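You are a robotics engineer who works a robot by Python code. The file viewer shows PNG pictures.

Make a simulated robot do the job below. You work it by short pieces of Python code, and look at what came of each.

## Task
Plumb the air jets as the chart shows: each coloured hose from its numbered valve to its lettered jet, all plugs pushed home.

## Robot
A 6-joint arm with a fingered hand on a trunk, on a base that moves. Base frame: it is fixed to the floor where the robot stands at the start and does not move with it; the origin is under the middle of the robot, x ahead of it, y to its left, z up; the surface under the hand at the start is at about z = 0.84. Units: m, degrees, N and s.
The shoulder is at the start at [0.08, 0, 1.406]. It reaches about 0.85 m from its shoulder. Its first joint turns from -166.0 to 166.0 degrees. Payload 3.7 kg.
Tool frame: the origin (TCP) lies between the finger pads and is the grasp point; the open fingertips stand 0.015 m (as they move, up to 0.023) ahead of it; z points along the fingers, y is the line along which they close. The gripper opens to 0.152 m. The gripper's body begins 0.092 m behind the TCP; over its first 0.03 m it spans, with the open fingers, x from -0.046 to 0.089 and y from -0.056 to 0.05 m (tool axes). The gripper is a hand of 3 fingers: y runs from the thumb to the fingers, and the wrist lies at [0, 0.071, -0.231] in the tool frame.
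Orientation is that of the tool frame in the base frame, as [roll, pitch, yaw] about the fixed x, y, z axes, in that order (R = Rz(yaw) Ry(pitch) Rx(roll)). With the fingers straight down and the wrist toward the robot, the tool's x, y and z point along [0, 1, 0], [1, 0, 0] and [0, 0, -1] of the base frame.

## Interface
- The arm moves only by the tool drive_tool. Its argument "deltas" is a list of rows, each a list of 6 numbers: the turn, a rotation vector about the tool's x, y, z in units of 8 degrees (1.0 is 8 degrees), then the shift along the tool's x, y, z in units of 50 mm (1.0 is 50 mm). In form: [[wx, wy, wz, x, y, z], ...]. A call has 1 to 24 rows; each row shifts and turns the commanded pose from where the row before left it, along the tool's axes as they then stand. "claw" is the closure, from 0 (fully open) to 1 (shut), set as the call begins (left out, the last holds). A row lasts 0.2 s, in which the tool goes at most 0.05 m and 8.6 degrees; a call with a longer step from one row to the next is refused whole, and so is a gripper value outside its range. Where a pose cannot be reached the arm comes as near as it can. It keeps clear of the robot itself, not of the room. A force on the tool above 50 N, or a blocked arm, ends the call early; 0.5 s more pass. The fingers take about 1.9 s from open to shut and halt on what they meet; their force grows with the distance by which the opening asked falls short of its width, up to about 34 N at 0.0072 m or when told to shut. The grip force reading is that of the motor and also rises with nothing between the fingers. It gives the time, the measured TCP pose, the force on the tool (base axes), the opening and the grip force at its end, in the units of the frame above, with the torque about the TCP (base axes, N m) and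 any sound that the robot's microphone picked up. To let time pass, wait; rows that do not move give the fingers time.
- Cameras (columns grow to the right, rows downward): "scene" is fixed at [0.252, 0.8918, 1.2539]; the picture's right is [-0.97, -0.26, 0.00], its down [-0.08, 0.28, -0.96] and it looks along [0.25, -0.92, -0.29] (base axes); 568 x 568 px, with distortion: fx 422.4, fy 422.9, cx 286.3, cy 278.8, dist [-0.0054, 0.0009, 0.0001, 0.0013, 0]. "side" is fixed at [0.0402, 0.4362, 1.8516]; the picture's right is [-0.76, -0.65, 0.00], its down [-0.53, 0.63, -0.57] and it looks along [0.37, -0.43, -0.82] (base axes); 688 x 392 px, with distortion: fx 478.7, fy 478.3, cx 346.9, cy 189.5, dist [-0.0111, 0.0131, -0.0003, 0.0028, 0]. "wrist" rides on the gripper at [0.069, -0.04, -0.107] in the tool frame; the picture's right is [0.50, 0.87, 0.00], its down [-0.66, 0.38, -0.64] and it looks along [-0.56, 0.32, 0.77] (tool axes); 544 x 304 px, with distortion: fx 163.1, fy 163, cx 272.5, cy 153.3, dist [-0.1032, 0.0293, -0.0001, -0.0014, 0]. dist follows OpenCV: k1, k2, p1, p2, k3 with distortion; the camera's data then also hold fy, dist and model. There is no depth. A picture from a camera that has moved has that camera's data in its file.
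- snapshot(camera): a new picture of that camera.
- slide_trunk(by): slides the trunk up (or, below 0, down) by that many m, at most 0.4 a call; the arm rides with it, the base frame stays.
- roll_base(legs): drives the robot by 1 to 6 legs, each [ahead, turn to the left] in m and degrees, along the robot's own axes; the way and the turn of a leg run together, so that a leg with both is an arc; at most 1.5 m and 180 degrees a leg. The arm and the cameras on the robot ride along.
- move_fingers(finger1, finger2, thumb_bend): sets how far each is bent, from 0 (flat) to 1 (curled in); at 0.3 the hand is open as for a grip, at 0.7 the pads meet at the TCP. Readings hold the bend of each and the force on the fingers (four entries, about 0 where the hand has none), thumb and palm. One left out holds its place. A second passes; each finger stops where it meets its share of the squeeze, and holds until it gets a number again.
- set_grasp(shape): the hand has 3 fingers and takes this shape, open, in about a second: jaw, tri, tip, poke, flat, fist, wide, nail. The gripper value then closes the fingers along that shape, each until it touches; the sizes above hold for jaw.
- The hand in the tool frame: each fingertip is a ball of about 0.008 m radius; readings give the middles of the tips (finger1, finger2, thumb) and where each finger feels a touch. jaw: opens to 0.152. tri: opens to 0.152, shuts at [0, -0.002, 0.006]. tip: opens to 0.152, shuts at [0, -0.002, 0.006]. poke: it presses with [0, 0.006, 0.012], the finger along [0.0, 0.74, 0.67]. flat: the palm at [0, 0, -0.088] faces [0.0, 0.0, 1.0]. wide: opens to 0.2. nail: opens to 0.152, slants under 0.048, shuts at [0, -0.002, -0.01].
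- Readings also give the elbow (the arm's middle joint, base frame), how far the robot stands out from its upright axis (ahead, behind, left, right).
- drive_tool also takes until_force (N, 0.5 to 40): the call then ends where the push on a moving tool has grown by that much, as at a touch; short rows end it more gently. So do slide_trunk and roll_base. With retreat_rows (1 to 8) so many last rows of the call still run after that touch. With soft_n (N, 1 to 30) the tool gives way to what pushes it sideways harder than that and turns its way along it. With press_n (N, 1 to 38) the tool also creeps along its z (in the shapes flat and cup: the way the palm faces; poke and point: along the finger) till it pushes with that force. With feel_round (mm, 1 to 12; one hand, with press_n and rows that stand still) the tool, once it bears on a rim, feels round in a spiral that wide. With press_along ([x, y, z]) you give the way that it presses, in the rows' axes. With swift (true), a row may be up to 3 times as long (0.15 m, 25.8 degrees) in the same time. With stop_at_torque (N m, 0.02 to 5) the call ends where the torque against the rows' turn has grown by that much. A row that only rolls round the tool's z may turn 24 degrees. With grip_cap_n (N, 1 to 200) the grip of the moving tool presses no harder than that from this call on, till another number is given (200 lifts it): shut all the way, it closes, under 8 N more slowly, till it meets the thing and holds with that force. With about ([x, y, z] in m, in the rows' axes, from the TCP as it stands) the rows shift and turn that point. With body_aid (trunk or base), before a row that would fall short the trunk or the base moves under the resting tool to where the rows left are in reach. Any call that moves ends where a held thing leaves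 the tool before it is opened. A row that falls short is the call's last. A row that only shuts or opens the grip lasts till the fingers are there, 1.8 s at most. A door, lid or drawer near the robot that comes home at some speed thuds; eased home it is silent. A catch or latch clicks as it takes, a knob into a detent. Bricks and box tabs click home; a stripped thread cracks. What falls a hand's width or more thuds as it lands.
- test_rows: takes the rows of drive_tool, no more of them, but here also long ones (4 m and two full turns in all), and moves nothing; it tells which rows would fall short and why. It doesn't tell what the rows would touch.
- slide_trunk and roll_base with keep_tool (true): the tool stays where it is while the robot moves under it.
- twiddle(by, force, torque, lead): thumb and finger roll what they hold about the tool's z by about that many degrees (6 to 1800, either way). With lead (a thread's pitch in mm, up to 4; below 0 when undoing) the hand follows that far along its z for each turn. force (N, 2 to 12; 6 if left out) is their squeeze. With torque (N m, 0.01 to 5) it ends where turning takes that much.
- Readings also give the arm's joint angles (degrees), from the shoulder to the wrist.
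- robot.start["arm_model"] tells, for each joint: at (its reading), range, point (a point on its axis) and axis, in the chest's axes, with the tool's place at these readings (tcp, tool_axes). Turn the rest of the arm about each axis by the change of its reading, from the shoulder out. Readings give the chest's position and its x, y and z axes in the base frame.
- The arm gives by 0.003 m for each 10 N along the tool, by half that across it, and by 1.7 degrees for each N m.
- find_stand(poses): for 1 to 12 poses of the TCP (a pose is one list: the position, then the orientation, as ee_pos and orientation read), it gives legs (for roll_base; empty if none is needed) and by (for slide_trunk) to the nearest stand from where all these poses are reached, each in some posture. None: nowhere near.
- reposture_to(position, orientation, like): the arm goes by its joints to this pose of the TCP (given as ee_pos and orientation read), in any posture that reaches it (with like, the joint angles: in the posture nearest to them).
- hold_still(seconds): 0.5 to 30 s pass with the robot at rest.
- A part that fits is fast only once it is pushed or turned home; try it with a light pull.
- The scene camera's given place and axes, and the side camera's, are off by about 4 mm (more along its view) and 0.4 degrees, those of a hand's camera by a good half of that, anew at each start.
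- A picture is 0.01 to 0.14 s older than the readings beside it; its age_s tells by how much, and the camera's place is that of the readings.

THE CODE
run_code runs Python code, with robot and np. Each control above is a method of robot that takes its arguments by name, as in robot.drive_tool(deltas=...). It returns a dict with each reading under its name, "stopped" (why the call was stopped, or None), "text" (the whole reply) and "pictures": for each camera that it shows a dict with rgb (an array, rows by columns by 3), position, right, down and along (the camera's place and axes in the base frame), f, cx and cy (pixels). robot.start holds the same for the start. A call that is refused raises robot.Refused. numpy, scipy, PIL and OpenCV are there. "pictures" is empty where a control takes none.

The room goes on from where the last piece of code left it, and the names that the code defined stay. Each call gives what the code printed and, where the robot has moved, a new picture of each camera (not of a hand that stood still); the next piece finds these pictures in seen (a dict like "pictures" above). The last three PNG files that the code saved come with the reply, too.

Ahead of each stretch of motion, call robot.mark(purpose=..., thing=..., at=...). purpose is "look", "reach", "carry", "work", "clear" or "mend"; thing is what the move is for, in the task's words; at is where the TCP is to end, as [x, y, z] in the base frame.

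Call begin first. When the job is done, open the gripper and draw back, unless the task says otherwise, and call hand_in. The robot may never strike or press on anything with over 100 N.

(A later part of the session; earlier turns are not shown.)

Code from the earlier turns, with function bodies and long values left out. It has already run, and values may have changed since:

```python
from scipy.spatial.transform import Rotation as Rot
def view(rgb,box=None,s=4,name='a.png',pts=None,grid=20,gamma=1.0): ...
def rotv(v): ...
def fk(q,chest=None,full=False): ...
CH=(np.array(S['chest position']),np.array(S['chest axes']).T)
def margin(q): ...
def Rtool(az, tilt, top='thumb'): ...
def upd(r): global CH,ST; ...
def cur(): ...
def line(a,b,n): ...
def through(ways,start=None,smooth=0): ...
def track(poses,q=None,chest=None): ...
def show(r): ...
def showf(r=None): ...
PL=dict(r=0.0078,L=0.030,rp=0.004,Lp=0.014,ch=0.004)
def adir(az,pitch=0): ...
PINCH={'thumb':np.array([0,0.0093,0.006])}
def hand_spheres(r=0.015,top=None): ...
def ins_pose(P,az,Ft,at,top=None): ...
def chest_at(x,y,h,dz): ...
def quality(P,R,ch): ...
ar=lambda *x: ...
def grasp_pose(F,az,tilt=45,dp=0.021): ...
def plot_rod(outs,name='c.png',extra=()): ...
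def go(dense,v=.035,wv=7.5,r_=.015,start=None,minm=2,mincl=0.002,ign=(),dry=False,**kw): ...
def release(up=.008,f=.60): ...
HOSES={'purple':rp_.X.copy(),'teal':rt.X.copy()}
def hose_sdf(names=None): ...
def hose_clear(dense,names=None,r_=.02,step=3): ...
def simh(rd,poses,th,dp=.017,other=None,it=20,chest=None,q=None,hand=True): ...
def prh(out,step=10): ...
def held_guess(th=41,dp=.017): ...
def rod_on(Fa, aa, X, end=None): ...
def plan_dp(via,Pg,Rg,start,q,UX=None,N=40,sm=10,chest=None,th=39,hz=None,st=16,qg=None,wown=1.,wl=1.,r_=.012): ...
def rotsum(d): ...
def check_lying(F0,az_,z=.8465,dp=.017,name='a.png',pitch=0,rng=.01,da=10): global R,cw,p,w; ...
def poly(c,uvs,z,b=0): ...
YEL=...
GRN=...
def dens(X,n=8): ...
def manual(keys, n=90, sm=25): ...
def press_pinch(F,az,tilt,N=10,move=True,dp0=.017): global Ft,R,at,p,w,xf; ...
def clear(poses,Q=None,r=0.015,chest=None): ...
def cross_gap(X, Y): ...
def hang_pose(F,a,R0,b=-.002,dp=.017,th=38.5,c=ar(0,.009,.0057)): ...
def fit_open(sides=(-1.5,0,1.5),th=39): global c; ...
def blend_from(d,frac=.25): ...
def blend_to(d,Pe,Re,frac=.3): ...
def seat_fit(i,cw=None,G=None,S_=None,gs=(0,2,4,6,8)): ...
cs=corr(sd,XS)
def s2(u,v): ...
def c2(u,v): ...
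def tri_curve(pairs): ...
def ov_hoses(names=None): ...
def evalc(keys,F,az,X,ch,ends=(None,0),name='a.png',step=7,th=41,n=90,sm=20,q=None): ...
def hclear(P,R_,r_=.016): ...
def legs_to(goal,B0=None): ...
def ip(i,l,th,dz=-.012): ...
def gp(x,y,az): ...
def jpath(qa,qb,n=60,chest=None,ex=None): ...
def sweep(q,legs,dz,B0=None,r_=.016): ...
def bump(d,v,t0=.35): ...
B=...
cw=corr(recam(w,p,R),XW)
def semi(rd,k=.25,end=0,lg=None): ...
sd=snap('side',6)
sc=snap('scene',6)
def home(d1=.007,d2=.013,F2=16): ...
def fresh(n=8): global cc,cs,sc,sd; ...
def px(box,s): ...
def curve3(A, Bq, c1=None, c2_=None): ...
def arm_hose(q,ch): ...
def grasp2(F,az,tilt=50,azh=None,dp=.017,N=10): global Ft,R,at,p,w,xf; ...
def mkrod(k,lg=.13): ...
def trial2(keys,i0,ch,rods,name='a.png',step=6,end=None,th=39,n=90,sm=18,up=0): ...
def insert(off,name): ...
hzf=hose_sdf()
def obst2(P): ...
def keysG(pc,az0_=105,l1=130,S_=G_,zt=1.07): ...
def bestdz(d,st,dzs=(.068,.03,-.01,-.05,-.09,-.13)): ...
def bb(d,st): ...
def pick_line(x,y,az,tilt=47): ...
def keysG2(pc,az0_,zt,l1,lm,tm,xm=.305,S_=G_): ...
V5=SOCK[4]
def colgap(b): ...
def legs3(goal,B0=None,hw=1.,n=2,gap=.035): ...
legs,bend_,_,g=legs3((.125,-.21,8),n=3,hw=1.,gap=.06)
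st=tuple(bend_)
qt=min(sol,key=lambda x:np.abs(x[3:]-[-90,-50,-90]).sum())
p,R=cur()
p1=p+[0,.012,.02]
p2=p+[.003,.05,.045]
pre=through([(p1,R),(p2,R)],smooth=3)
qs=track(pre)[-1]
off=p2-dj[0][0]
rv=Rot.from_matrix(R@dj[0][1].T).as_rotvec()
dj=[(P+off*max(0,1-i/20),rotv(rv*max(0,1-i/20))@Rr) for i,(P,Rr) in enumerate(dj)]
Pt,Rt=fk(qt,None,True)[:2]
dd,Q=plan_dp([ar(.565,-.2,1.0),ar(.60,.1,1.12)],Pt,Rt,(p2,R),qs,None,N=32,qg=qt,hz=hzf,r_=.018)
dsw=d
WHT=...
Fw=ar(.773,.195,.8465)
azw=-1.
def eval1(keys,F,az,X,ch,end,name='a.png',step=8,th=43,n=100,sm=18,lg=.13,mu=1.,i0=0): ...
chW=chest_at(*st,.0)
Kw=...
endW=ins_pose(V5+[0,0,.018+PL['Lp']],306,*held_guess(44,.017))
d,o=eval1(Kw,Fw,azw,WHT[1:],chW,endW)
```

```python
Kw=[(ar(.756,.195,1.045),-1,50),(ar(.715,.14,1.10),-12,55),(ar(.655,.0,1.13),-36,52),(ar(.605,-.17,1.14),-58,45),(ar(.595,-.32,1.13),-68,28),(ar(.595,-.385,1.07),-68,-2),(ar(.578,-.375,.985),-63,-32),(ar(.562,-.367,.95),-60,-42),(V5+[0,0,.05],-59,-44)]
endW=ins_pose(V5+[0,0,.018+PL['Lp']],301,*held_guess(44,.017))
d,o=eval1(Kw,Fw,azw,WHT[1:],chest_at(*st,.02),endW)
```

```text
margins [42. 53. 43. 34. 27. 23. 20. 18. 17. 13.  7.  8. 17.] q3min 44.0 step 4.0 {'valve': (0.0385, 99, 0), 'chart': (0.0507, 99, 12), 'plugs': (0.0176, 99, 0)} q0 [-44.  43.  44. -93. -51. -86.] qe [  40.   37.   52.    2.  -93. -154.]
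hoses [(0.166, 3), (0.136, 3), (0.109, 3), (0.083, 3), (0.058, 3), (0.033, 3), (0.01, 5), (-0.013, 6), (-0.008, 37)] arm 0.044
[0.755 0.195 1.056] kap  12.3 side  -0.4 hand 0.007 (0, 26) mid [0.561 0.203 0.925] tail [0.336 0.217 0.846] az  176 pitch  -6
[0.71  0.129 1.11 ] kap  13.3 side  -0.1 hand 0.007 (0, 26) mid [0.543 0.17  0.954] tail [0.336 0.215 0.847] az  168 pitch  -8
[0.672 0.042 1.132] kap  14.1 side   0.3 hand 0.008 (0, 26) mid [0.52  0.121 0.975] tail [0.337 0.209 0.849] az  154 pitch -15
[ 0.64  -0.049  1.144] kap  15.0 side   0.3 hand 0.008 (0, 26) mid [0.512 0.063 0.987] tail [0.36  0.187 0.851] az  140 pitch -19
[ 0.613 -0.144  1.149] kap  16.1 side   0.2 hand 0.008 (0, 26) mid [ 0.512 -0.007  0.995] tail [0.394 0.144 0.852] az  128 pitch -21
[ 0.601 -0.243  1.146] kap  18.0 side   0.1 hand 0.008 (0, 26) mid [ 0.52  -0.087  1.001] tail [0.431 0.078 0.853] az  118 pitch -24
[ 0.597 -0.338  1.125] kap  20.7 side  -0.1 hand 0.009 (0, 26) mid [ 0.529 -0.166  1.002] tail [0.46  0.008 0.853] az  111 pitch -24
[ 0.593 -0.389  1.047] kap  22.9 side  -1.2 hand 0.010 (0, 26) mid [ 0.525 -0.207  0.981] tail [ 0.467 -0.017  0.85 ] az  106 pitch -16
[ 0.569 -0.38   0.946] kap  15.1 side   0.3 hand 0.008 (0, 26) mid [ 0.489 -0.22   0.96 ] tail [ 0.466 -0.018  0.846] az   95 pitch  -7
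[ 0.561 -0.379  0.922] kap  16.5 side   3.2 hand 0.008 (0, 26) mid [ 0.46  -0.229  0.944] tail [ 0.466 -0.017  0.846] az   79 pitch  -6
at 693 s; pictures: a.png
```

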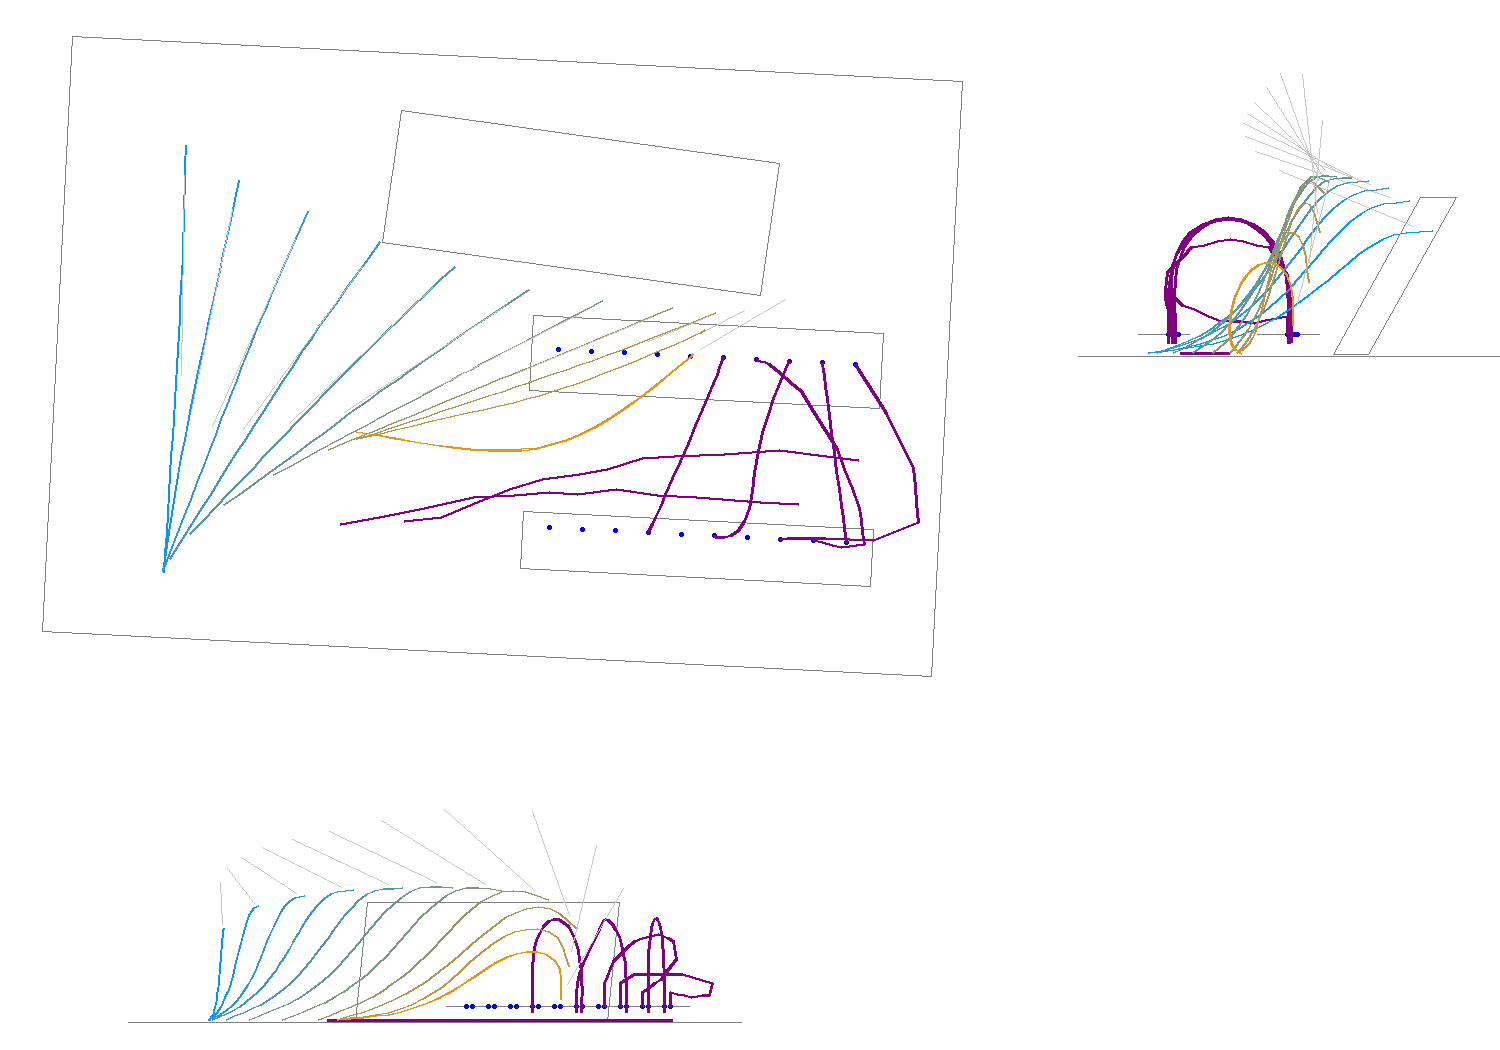

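```python
Pg,Rg=grasp_pose(Fw,azw,50,.017)
robot.mark(purpose='reach',thing='far plug of the white hose',at=[float(v) for v in Pg])
r=go(dsw,v=.048,wv=8.3,r_=.018,ign=('plugs',))
def updB():
    global B
    B=(float(CH[0][0]),float(CH[0][1]),float(np.degrees(np.arctan2(CH[1][1,0],CH[1][0,0])))); print('base',np.round(B,3))
if r and not r['stopped']:
    fresh(6); view(sd['rgb'],(340,0,540,200),s=5,name='b.png',gamma=.8); view(sc['rgb'],(260,180,420,320),s=6,name='c.png',gamma=.8)
    r=upd(robot.roll_base(legs=legs)); show(r); updB()
    Fw2,azw2=check_lying(Fw,azw,rng=.012,da=5)
```

```text
rows 33 margin 7.0 step 13.8 q3min 59 {'table': (0.0586, 0, 4), 'valve': (0.0233, 0, 4), 'plugs': (0.0019, 0, 4)} qend [ -45.   39.   75.  -74.  -56. -119.]
t 701.0 stop None pos [0.6712, 0.4376, 1.2102] rpy [-128.9, -0.3, -83.5] F [-0.6, 0.4, 0.7] w 0.0375 ff 0.1 q [-45.6, 39.4, 0.0, 73.7, -74.8, -55.9, -117.7] chest [0.1184, -0.0365, 1.4715]
t 708.3 stop None pos [0.7301, 0.2065, 1.2094] rpy [-129.0, -0.2, -89.6] F [0.1, -0.4, 0.8] w 0.0375 ff 0.1 q [-45.5, 39.3, 0.0, 73.8, -74.6, -55.9, -117.7] chest [0.1304, -0.2037, 1.4702]
base [ 0.13  -0.204  7.834]
plug [0.7754 0.1976 0.8465] az -1.0 score 0.53 | hand az 0.6; tips behind front 47.2, side 8.6, above axis 351.2 mm
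at 708 s; pictures: scene, wrist, side, b.png, c.png, a.png
```

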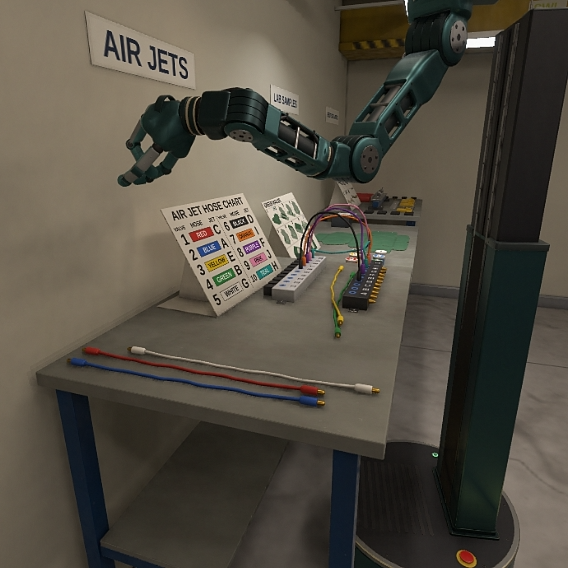

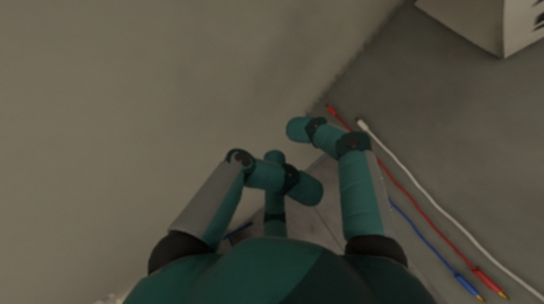

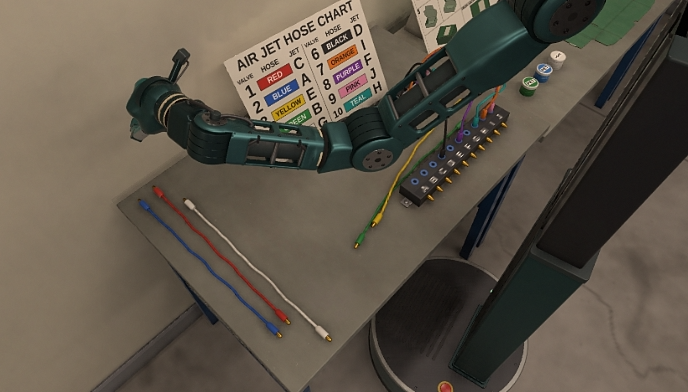

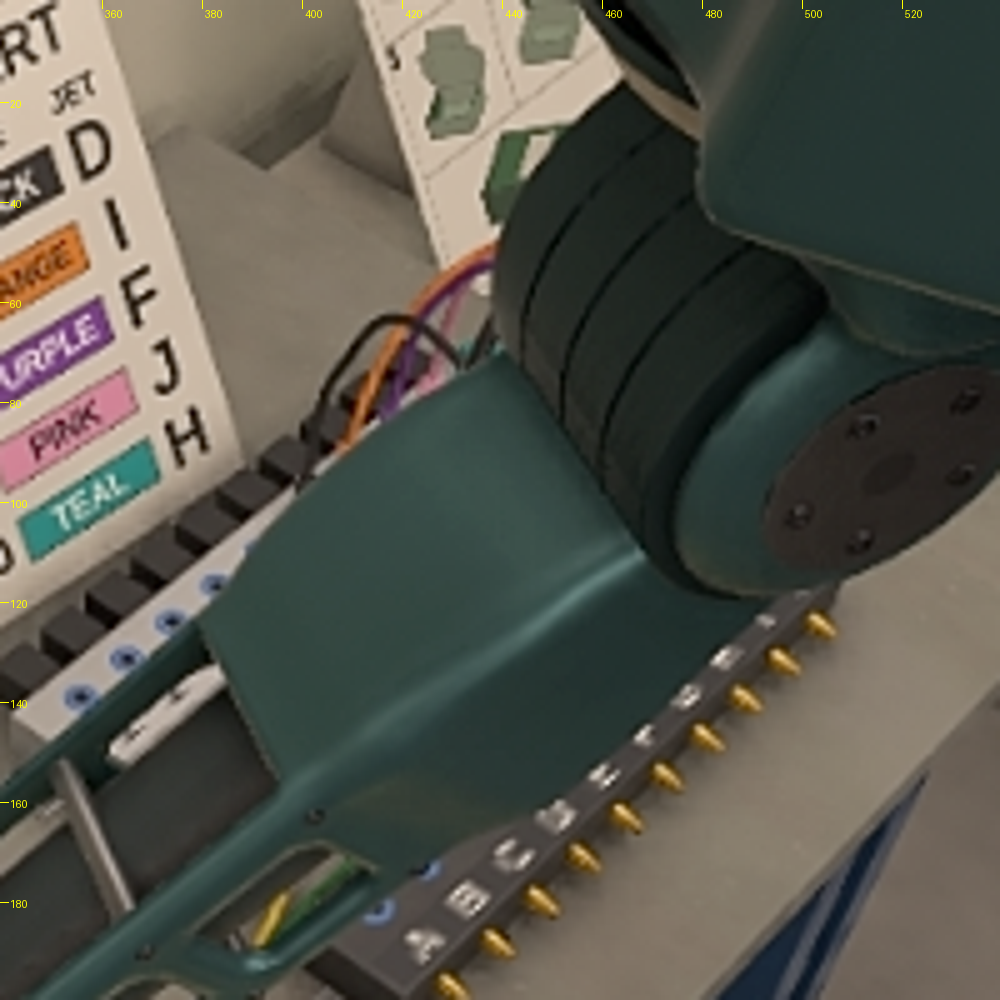

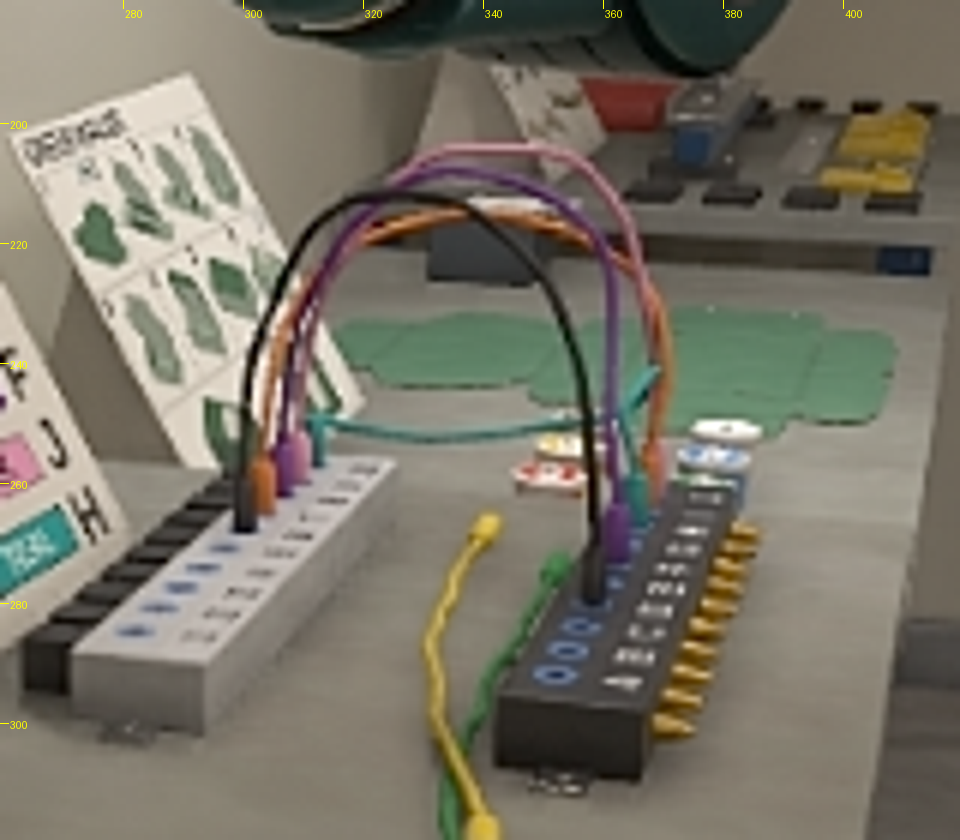

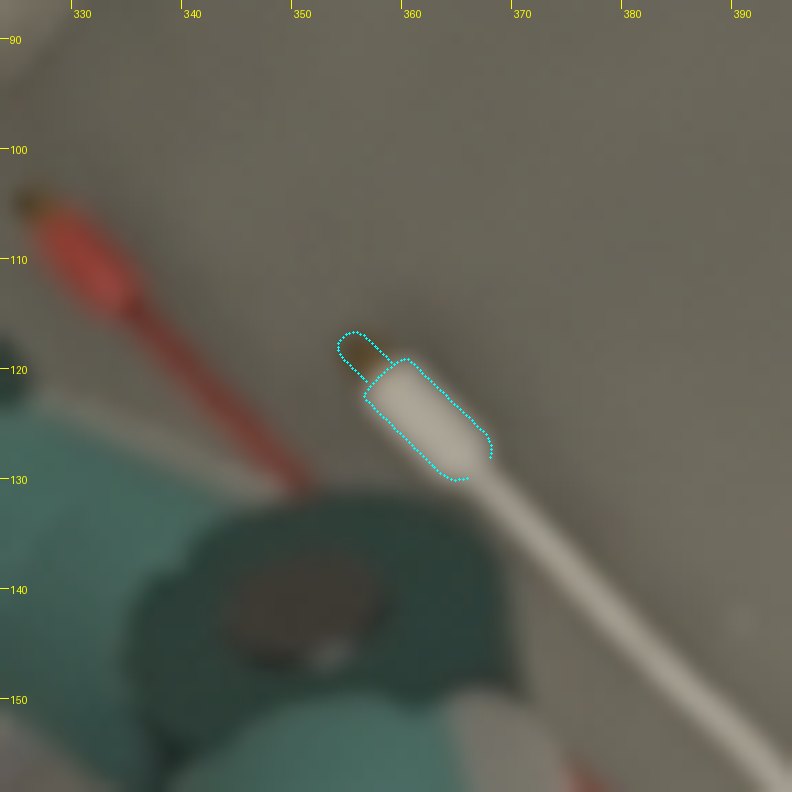

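```python
Fw,azw=Fw2,azw2
RED=poly(cs,[s2(*u) for u in [(195,345),(238,386),(330,475),(372,532),(425,575),(490,658),(555,705),(590,752),(670,828),(748,903),(808,961)]],.843)+[.004,.008,0]
BLU=poly(cs,[s2(*u) for u in [(130,404),(174,446),(270,540),(360,635),(420,682),(470,742),(545,805),(600,868),(707,960),(770,1020)]],.843)+[.004,.008,0]
print(np.round(RED[:4],3))
# red as the wrist camera sees it
print(np.round(poly(cw,[(326.5,105),(336,114.5),(351.5,130.5),(377,157)],.8435),3))
from scipy.spatial import cKDTree
def side_room(F,az,tilt,others,r=.017,dp=.017):
    Pg,Rg=grasp_pose(F,az,tilt,dp); hp,hr=hand_spheres(r); P=hp@Rg.T+Pg+[0,0,.0035]
    L=np.vstack([np.linspace(P[k],P[k+1],6) for k in (0,1,2,4,5,6)]); lr_=np.concatenate([np.linspace(hr[k],hr[k+1],6) for k in (0,1,2,4,5,6)])
    out=[]
    for X_ in others:
        Y=dens(X_,20); rad=np.where(np.minimum(np.linalg.norm(Y-Y[0],axis=1),np.linalg.norm(Y-Y[-1],axis=1))<.045,.0065,.003); Y=Y.copy(); Y[:,2]=.84+rad
        out.append(round(float((np.linalg.norm(L[:,None]-Y,axis=2)-rad-lr_[:,None]).min()),4))
    return out
for t in (0,10,20,30,50):
    print(t,side_room(Fw,azw,t,[RED]),[(dz,round(quality(*grasp_pose(Fw,azw,t,.015),chest_at(*B,dz))[0])) for dz in (-.12,-.15,-.18,-.21)])
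for dy in (.015,.025,.035): print(dy,side_room(Fw-[0,dy,0],-6,50,[RED]))
```

```text
[[0.876 0.222 0.843]
 [0.835 0.224 0.843]
 [0.749 0.227 0.843]
 [0.704 0.236 0.843]]
[[0.876 0.225 0.844]
 [0.835 0.226 0.844]
 [0.771 0.228 0.844]
 [0.677 0.23  0.844]]
0 [0.0026] [(-0.12, -99), (-0.15, -99), (-0.18, -99), (-0.21, -99)]
10 [0.0018] [(-0.12, -99), (-0.15, -99), (-0.18, -99), (-0.21, -99)]
20 [0.0008] [(-0.12, -99), (-0.15, 4), (-0.18, 17), (-0.21, 23)]
30 [-0.0008] [(-0.12, 0), (-0.15, 18), (-0.18, 27), (-0.21, 33)]
50 [-0.0049] [(-0.12, -99), (-0.15, 15), (-0.18, 27), (-0.21, 22)]
0.015 [0.0022]
0.025 [0.0086]
0.035 [0.0149]
at 708 s; pictures: none, as the robot has not moved
```

```python
r=upd(robot.slide_trunk(by=-.262)); show(r)
Pg,Rg=grasp_pose(Fw,azw,27,.017)
d=through([(Pg+[0,0,.019],Rg)],smooth=0)
r=go(d,v=.03); showf()
Fw2,azw2=check_lying(Fw,azw,rng=.003,da=3)
```

```text
t 711.8 stop None pos [0.73, 0.2082, 0.9479] rpy [-129.0, -0.2, -89.6] F [-0.6, -0.5, 0.5] w 0.0375 ff 0.0 q [-45.5, 39.4, 0.0, 73.9, -74.5, -56.0, -117.9] chest [0.1304, -0.2039, 1.2079]
rows 5 margin 47.9 step 6.8 q3min 52 {'table': (0.017, 4, 0)} qend [ -38.   51.   52.  -52.  -59. -124.]
t 713.3 stop None pos [0.7613, 0.1974, 0.8738] rpy [-152.9, 0.2, -90.9] F [-0.5, 0.6, -0.5] w 0.0375 ff 0.2 q [-37.8, 51.1, 0.0, 52.1, -51.9, -58.1, -123.6] chest [0.1298, -0.2047, 1.2094]
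bend [0.64, 0.64, 1.0] forces [0.1, 0.1, 0.0, 0.0, 0.0, 0.1] tips [[0.0167, 0.0098, 0.0056], [-0.0171, 0.0095, 0.006], [0.0, 0.0294, -0.0398]] {}
plug [0.7736 0.1965 0.8465] az -4.3 score 0.51 | hand az -1.0; tips behind front 18.2, side -0.6, above axis 18.6 mm
at 713 s; pictures: scene, wrist, side, a.png
```

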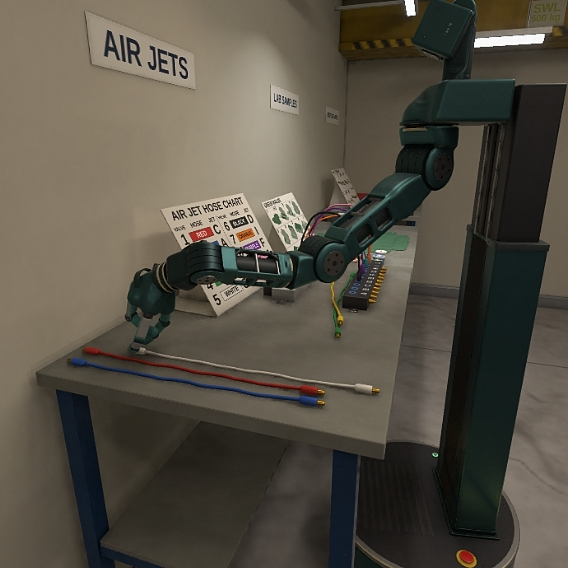

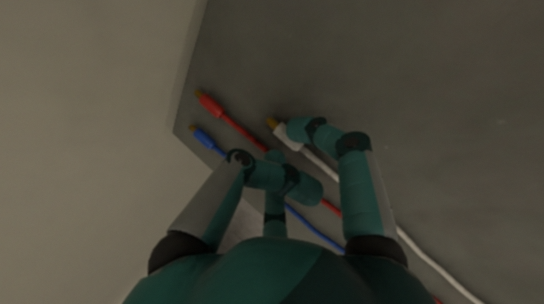

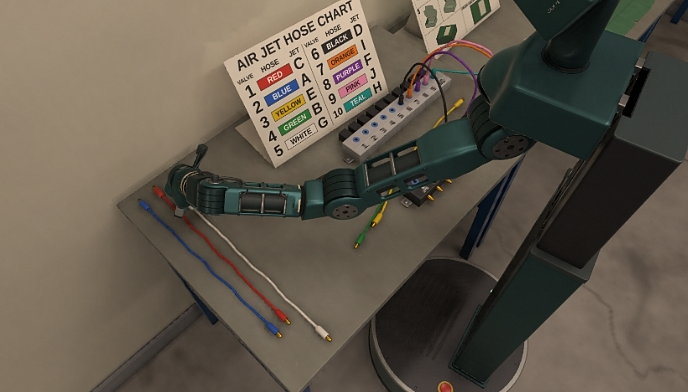

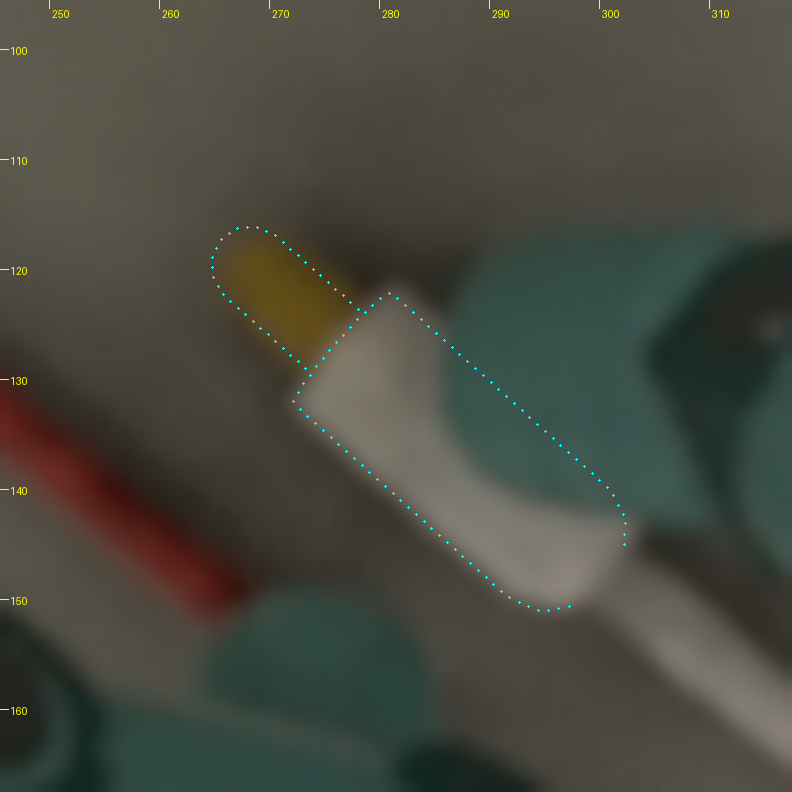

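```python
Fw,azw=Fw2,-3.5
pc0=Fw-adir(azw)*.0165; up=ar(0,0,.0042)
d=[(p,R)]+line((p,R),(lambda R_:(pc0+up-R_@PINCH['thumb'],R_))(Rtool(-3,27)),6)
d+=manual([(pc0+up,-3,27),(pc0+up+[-.0005,-.012,0],-5,32),(pc0+up+[-.0015,-.022,0],-8,43),(pc0+up+[-.0015,-.0205,0],-8.5,49.5)],n=30,sm=3)[1:]
r=go(d,v=.008,wv=5,start=(p,R),ign=('table',),until_force=7); showf()
Fw2,azw2=check_lying(Fw+[-.0015,-.021,0],-8,rng=.004,da=6)
```

```text
rows 8 margin 46.2 step 7.6 q3min 48 {'table': (0.0022, 7, 1)} qend [-43.  42.  50. -88. -59. -93.]
t 715.5 stop None pos [0.7562, 0.1764, 0.8607] rpy [-130.4, 0.1, -98.8] F [-1.3, 1.1, -0.5] w 0.0375 ff 0.0 q [-43.1, 42.8, 0.0, 49.2, -88.3, -59.9, -92.6] chest [0.1298, -0.2046, 1.2094]
bend [0.64, 0.64, 1.0] forces [0.0, 0.1, 0.0, 0.0, 0.0, 0.0] tips [[0.0167, 0.0098, 0.0056], [-0.0171, 0.0095, 0.006], [0.0, 0.0294, -0.0398]] {}
plug [0.7726 0.1761 0.8465] az -8.9 score 0.50 | hand az -8.9; tips behind front 18.7, side -2.1, above axis 3.2 mm
at 716 s; pictures: scene, wrist, side, a.png
```

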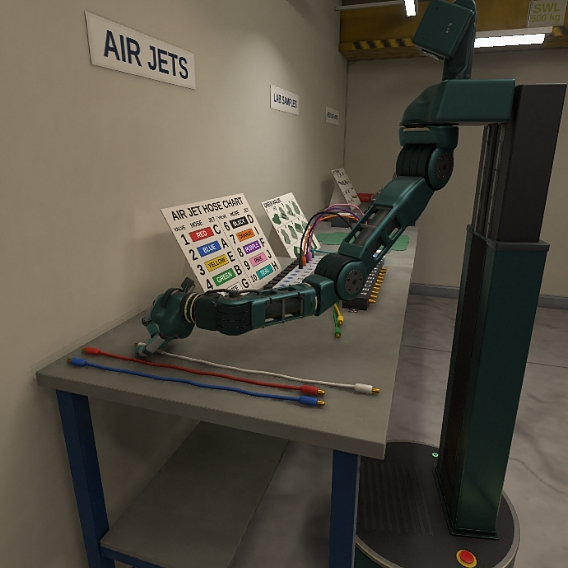

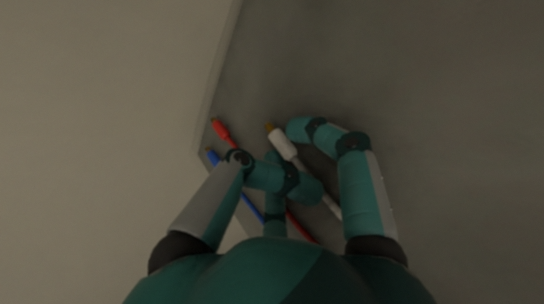

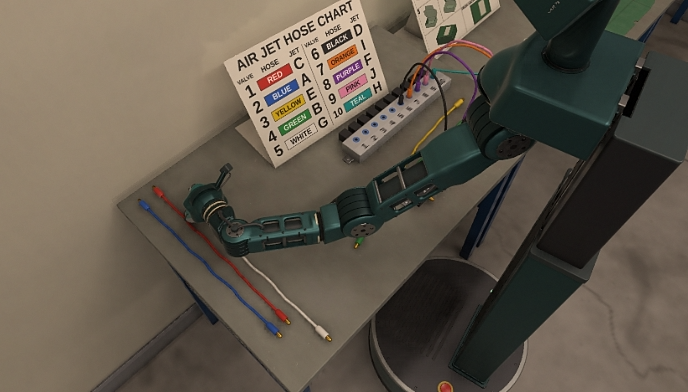

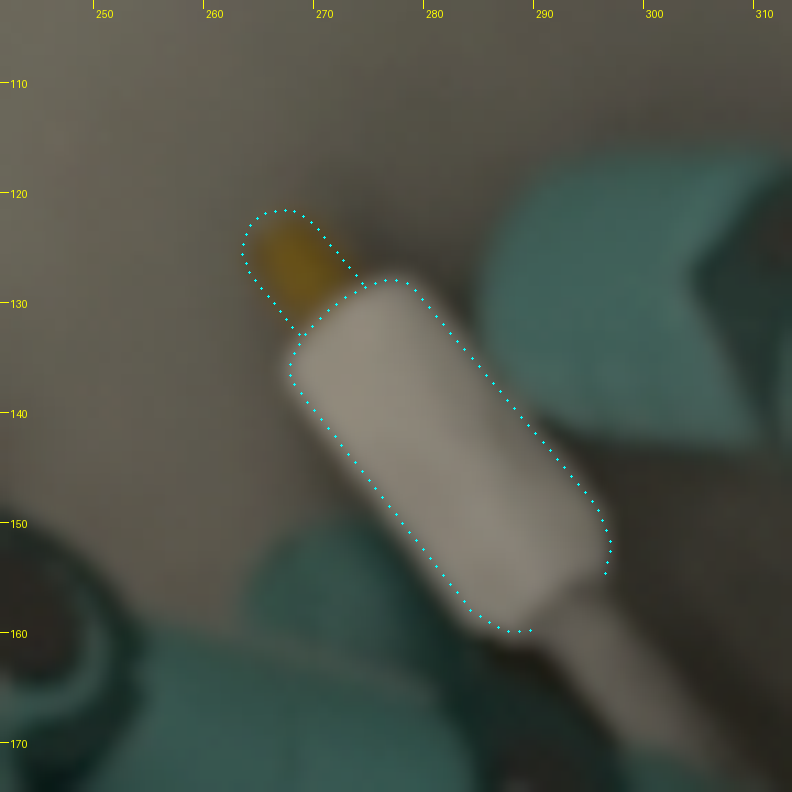

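```python
Fw,azw=Fw2,azw2
r=press_pinch(Fw,azw,49.5,N=9,move=False)
```

```text
t 716.9 stop None pos [0.7542, 0.1763, 0.8594] rpy [-130.1, 0.3, -98.8] F [0.0, 0.0, 10.7] w 0.0379 ff 4.8 q [-43.2, 43.3, 0.0, 47.7, -89.3, -60.0, -90.9] chest [0.128, -0.2056, 1.2092]
bend [0.65, 0.65, 1.0] forces [5.2, 4.3, 0.1, 0.0, 0.0, 0.0] tips [[0.0164, 0.0086, 0.0061], [-0.0158, 0.009, 0.006], [0.0, 0.0294, -0.0398]] {'touch': [[0.019, 0.016, 0.0115], [-0.0183, 0.0167, 0.0116], None]}
plug [0.7726 0.1755 0.8465] az -8.4 score 0.50 | hand az -9.2; tips behind front 19.2, side -1.7, above axis 3.2 mm
bend [0.67, 0.67, 1.0] forces [14.6, 14.7, 0.0, 0.0, 0.0, 0.0] tips [[0.0131, 0.0064, 0.0048], [-0.0123, 0.0069, 0.005], [0.0, 0.0294, -0.0398]] {'touch': [[0.0081, 0.0091, 0.007], [-0.008, 0.0086, 0.0072], None]}
[37.5 17.6 -1.2 -0.5 -0. ] 0.49
at 718 s; pictures: scene, wrist, side, b.png, a.png
```

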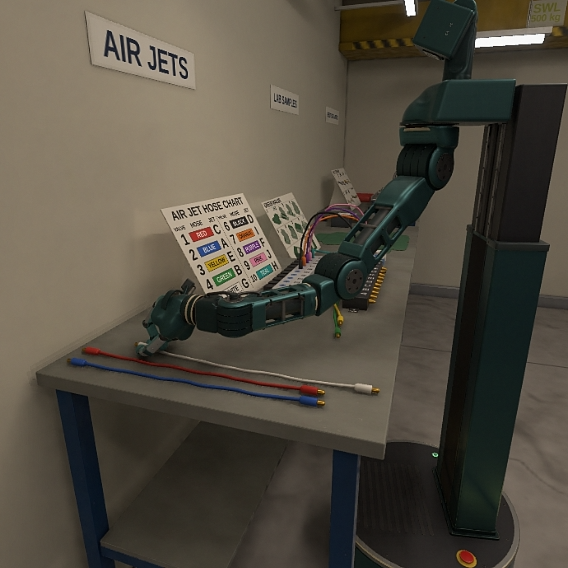

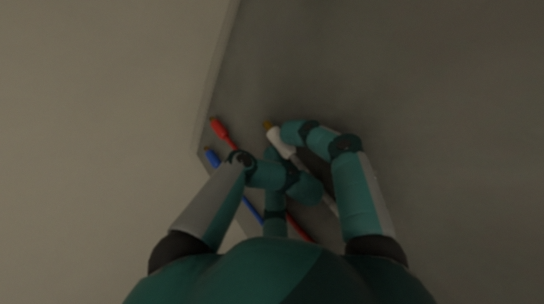

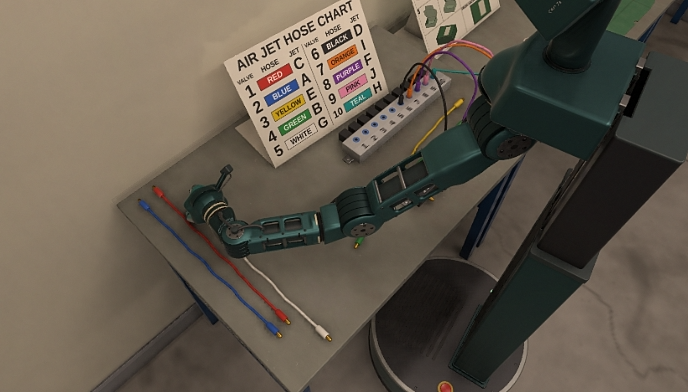

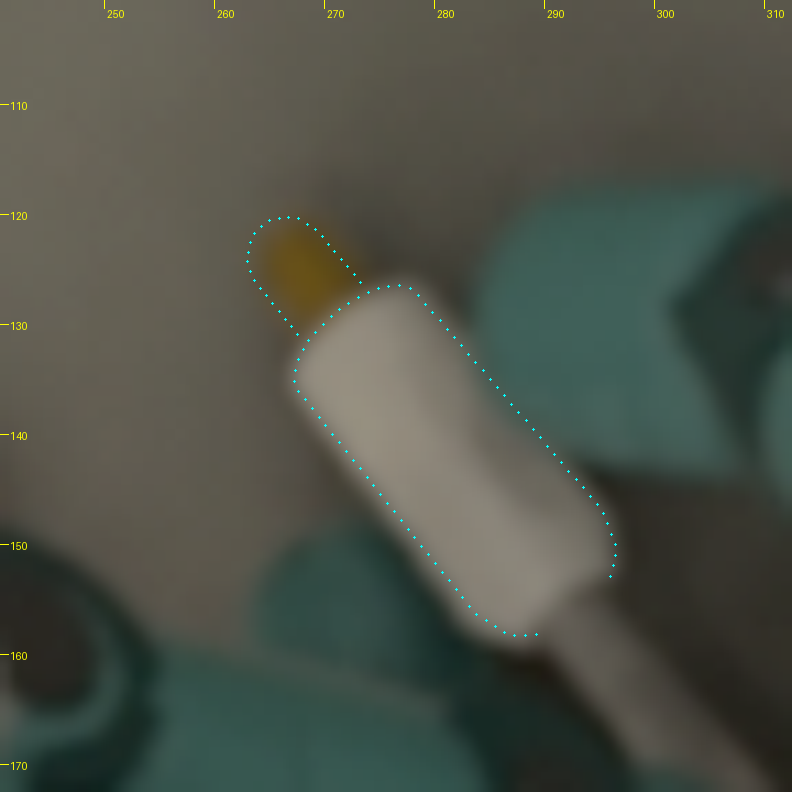

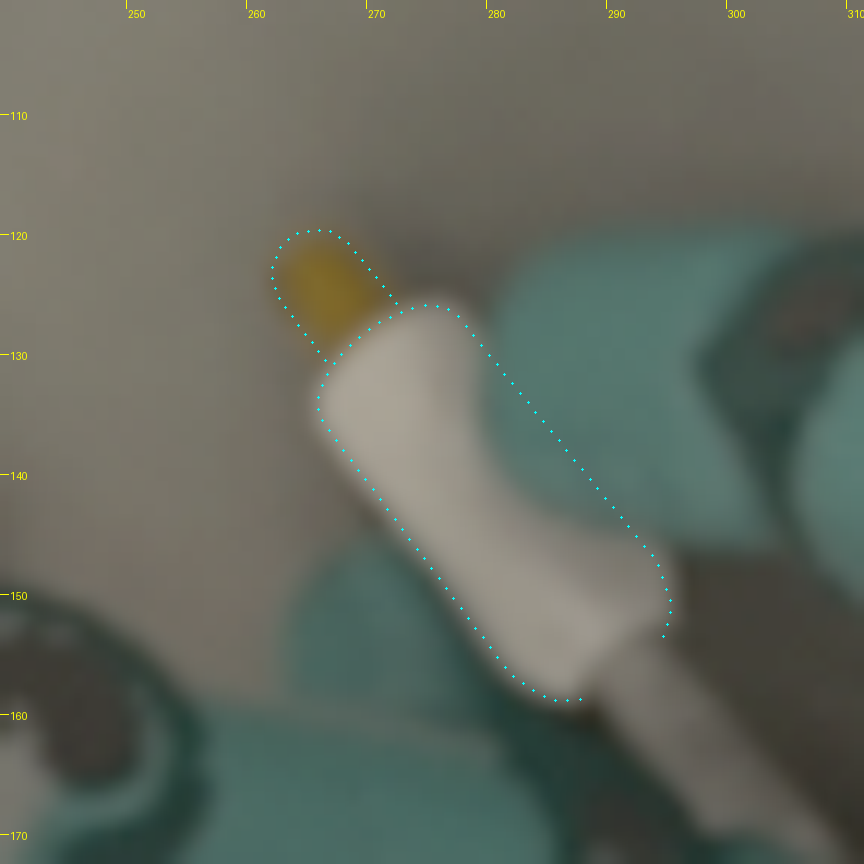

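```python
fresh(6); ov_hoses(['black','purple','orange'])
UPW=.02-(CH[0][2]-1.4057); chW=(CH[0]+[0,0,UPW],CH[1]); print(UPW)
pc=cur()[0]+cur()[1]@PINCH['thumb']
WHT2=WHT.copy(); WHT2[:3,1]-=[.019,.012,.005]; WHT2[:,1]+=.002
for l in (300,304,308,312): print(l,[hclear(*ins_pose(V5+[0,0,h],l,*held_guess(th,.017))) for th,h in ((47,-.003),(47,.02),(44,.035))])
```

```text
0.21659999999999988
300 [(-0.011, 37, {'valve': 0.005, 'plugs': 0.003}), (-0.01, 37, {'plugs': 0.011}), (-0.008, 37, {})]
304 [(-0.004, 37, {'valve': 0.005, 'plugs': 0.005}), (-0.003, 37, {}), (-0.001, 37, {})]
308 [(0.002, 9, {'valve': 0.005, 'plugs': 0.005}), (0.002, 9, {}), (0.001, 6, {})]
312 [(0.001, 9, {'valve': 0.005, 'plugs': 0.002}), (-0.0, 6, {}), (-0.001, 6, {})]
at 718 s; pictures: b.png
```

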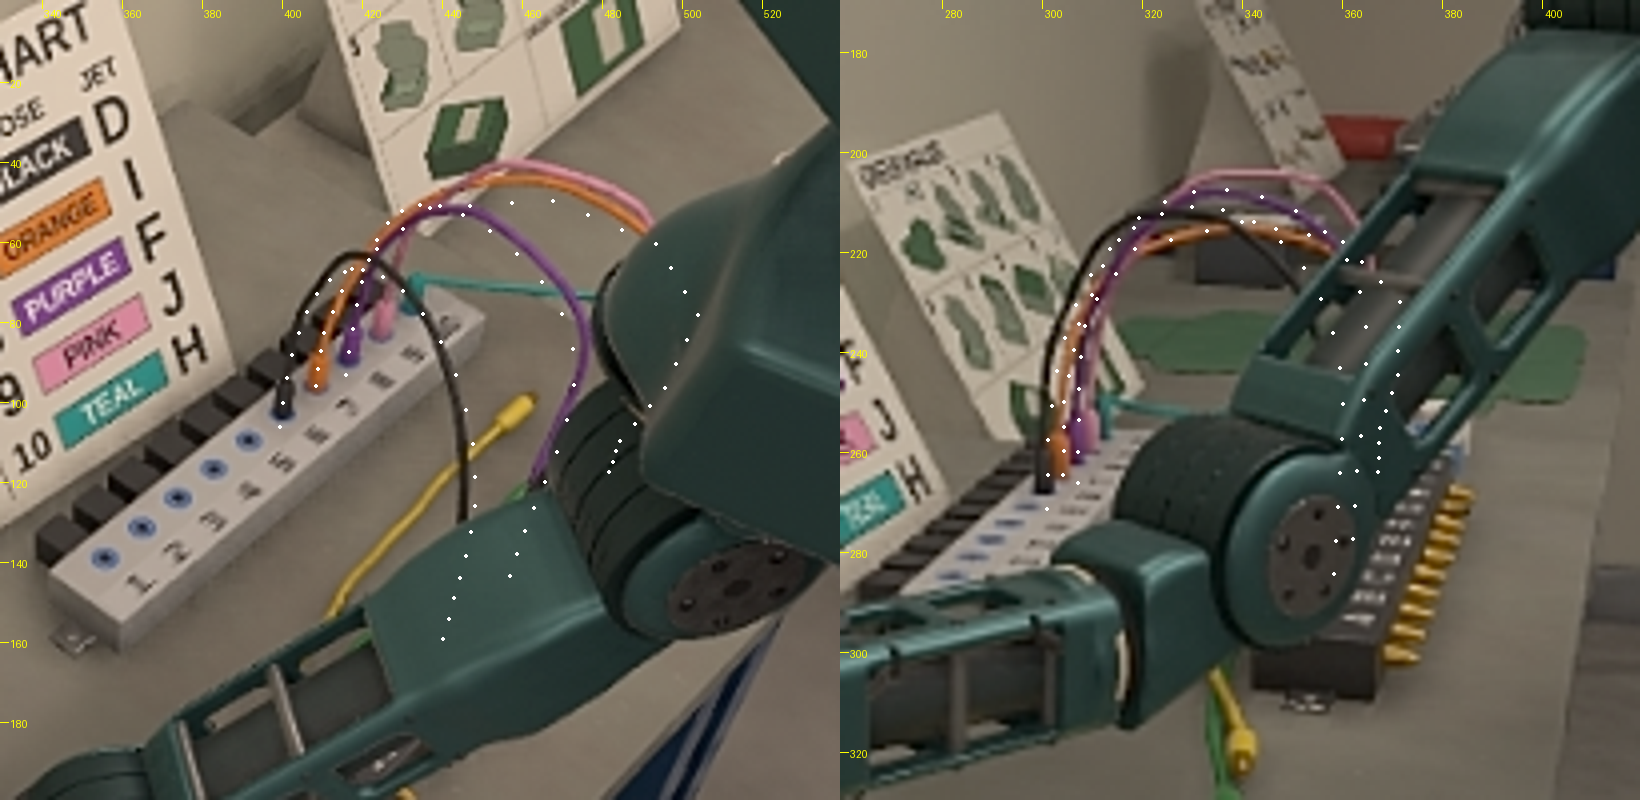

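```python
Xk=HOSES['black']; Xk[:,0]+=.008*np.sin(np.pi*np.linspace(0,1,len(Xk)))**2; hzf=hose_sdf()
Kw=[(pc+[0,0,UPW],-9,49.8),(ar(.71,.125,1.11),-16,55),(ar(.645,-.01,1.15),-38,56),(ar(.595,-.17,1.175),-58,54),(ar(.575,-.29,1.17),-68,40),(ar(.568,-.33,1.10),-68,10),(ar(.56,-.33,1.01),-62,-26),(ar(.556,-.342,.955),-56,-41),(V5+[0,0,.05],-54,-44)]
endW=ins_pose(V5+[0,0,.018+PL['Lp']],306,*held_guess(44.5,.0175))
d,o=eval1(Kw,Fw,azw,WHT2[1:],chW,endW,sm=12)
```

```text
margins [45. 48. 40. 32. 27. 24. 23. 22. 18.  9.  1.  3. 15.] q3min 47.0 step 5.0 {'valve': (0.0404, 99, 0), 'chart': (0.0461, 99, 12), 'plugs': (0.02, 99, 0)} q0 [-43.  43.  47. -89. -60. -91.] qe [  41.   38.   51.    2.  -93. -159.]
hoses [(0.17, 3), (0.142, 3), (0.11, 3), (0.077, 3), (0.051, 3), (0.03, 7), (0.009, 9), (-0.01, 9), (0.001, 9)] arm 0.045
[0.754 0.177 1.074] kap  13.0 side   0.6 hand 0.007 (0, 26) mid [0.567 0.199 0.937] tail [0.347 0.218 0.847] az  175 pitch  -7
[0.703 0.113 1.123] kap  13.6 side  -0.0 hand 0.007 (0, 26) mid [0.547 0.163 0.96 ] tail [0.347 0.215 0.847] az  166 pitch  -8
[0.662 0.03  1.149] kap  13.8 side   0.2 hand 0.007 (0, 26) mid [0.52  0.114 0.985] tail [0.347 0.208 0.851] az  151 pitch -18
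[ 0.628 -0.058  1.168] kap  14.3 side   0.1 hand 0.008 (0, 26) mid [0.512 0.053 1.001] tail [0.375 0.181 0.852] az  137 pitch -23
[ 0.601 -0.149  1.182] kap  15.0 side  -0.1 hand 0.008 (0, 26) mid [ 0.512 -0.018  1.013] tail [0.411 0.13  0.854] az  124 pitch -27
[ 0.583 -0.244  1.183] kap  17.0 side  -0.2 hand 0.008 (0, 26) mid [ 0.514 -0.097  1.022] tail [0.444 0.06  0.855] az  114 pitch -30
[ 0.572 -0.319  1.136] kap  20.8 side  -0.6 hand 0.009 (0, 26) mid [ 0.51  -0.148  1.01 ] tail [0.455 0.025 0.854] az  107 pitch -27
[ 0.566 -0.339  1.04 ] kap  20.8 side  -0.5 hand 0.009 (0, 26) mid [ 0.492 -0.168  0.978] tail [0.453 0.022 0.847] az   99 pitch -11
[ 0.562 -0.361  0.944] kap  19.4 side  -4.8 hand 0.009 (0, 26) mid [ 0.496 -0.188  0.948] tail [0.453 0.022 0.847] az   98 pitch  -7
[ 0.561 -0.376  0.924] kap  20.9 side  -7.9 hand 0.009 (0, 26) mid [ 0.507 -0.194  0.934] tail [0.453 0.022 0.847] az  102 pitch  -7
at 718 s; pictures: a.png
```

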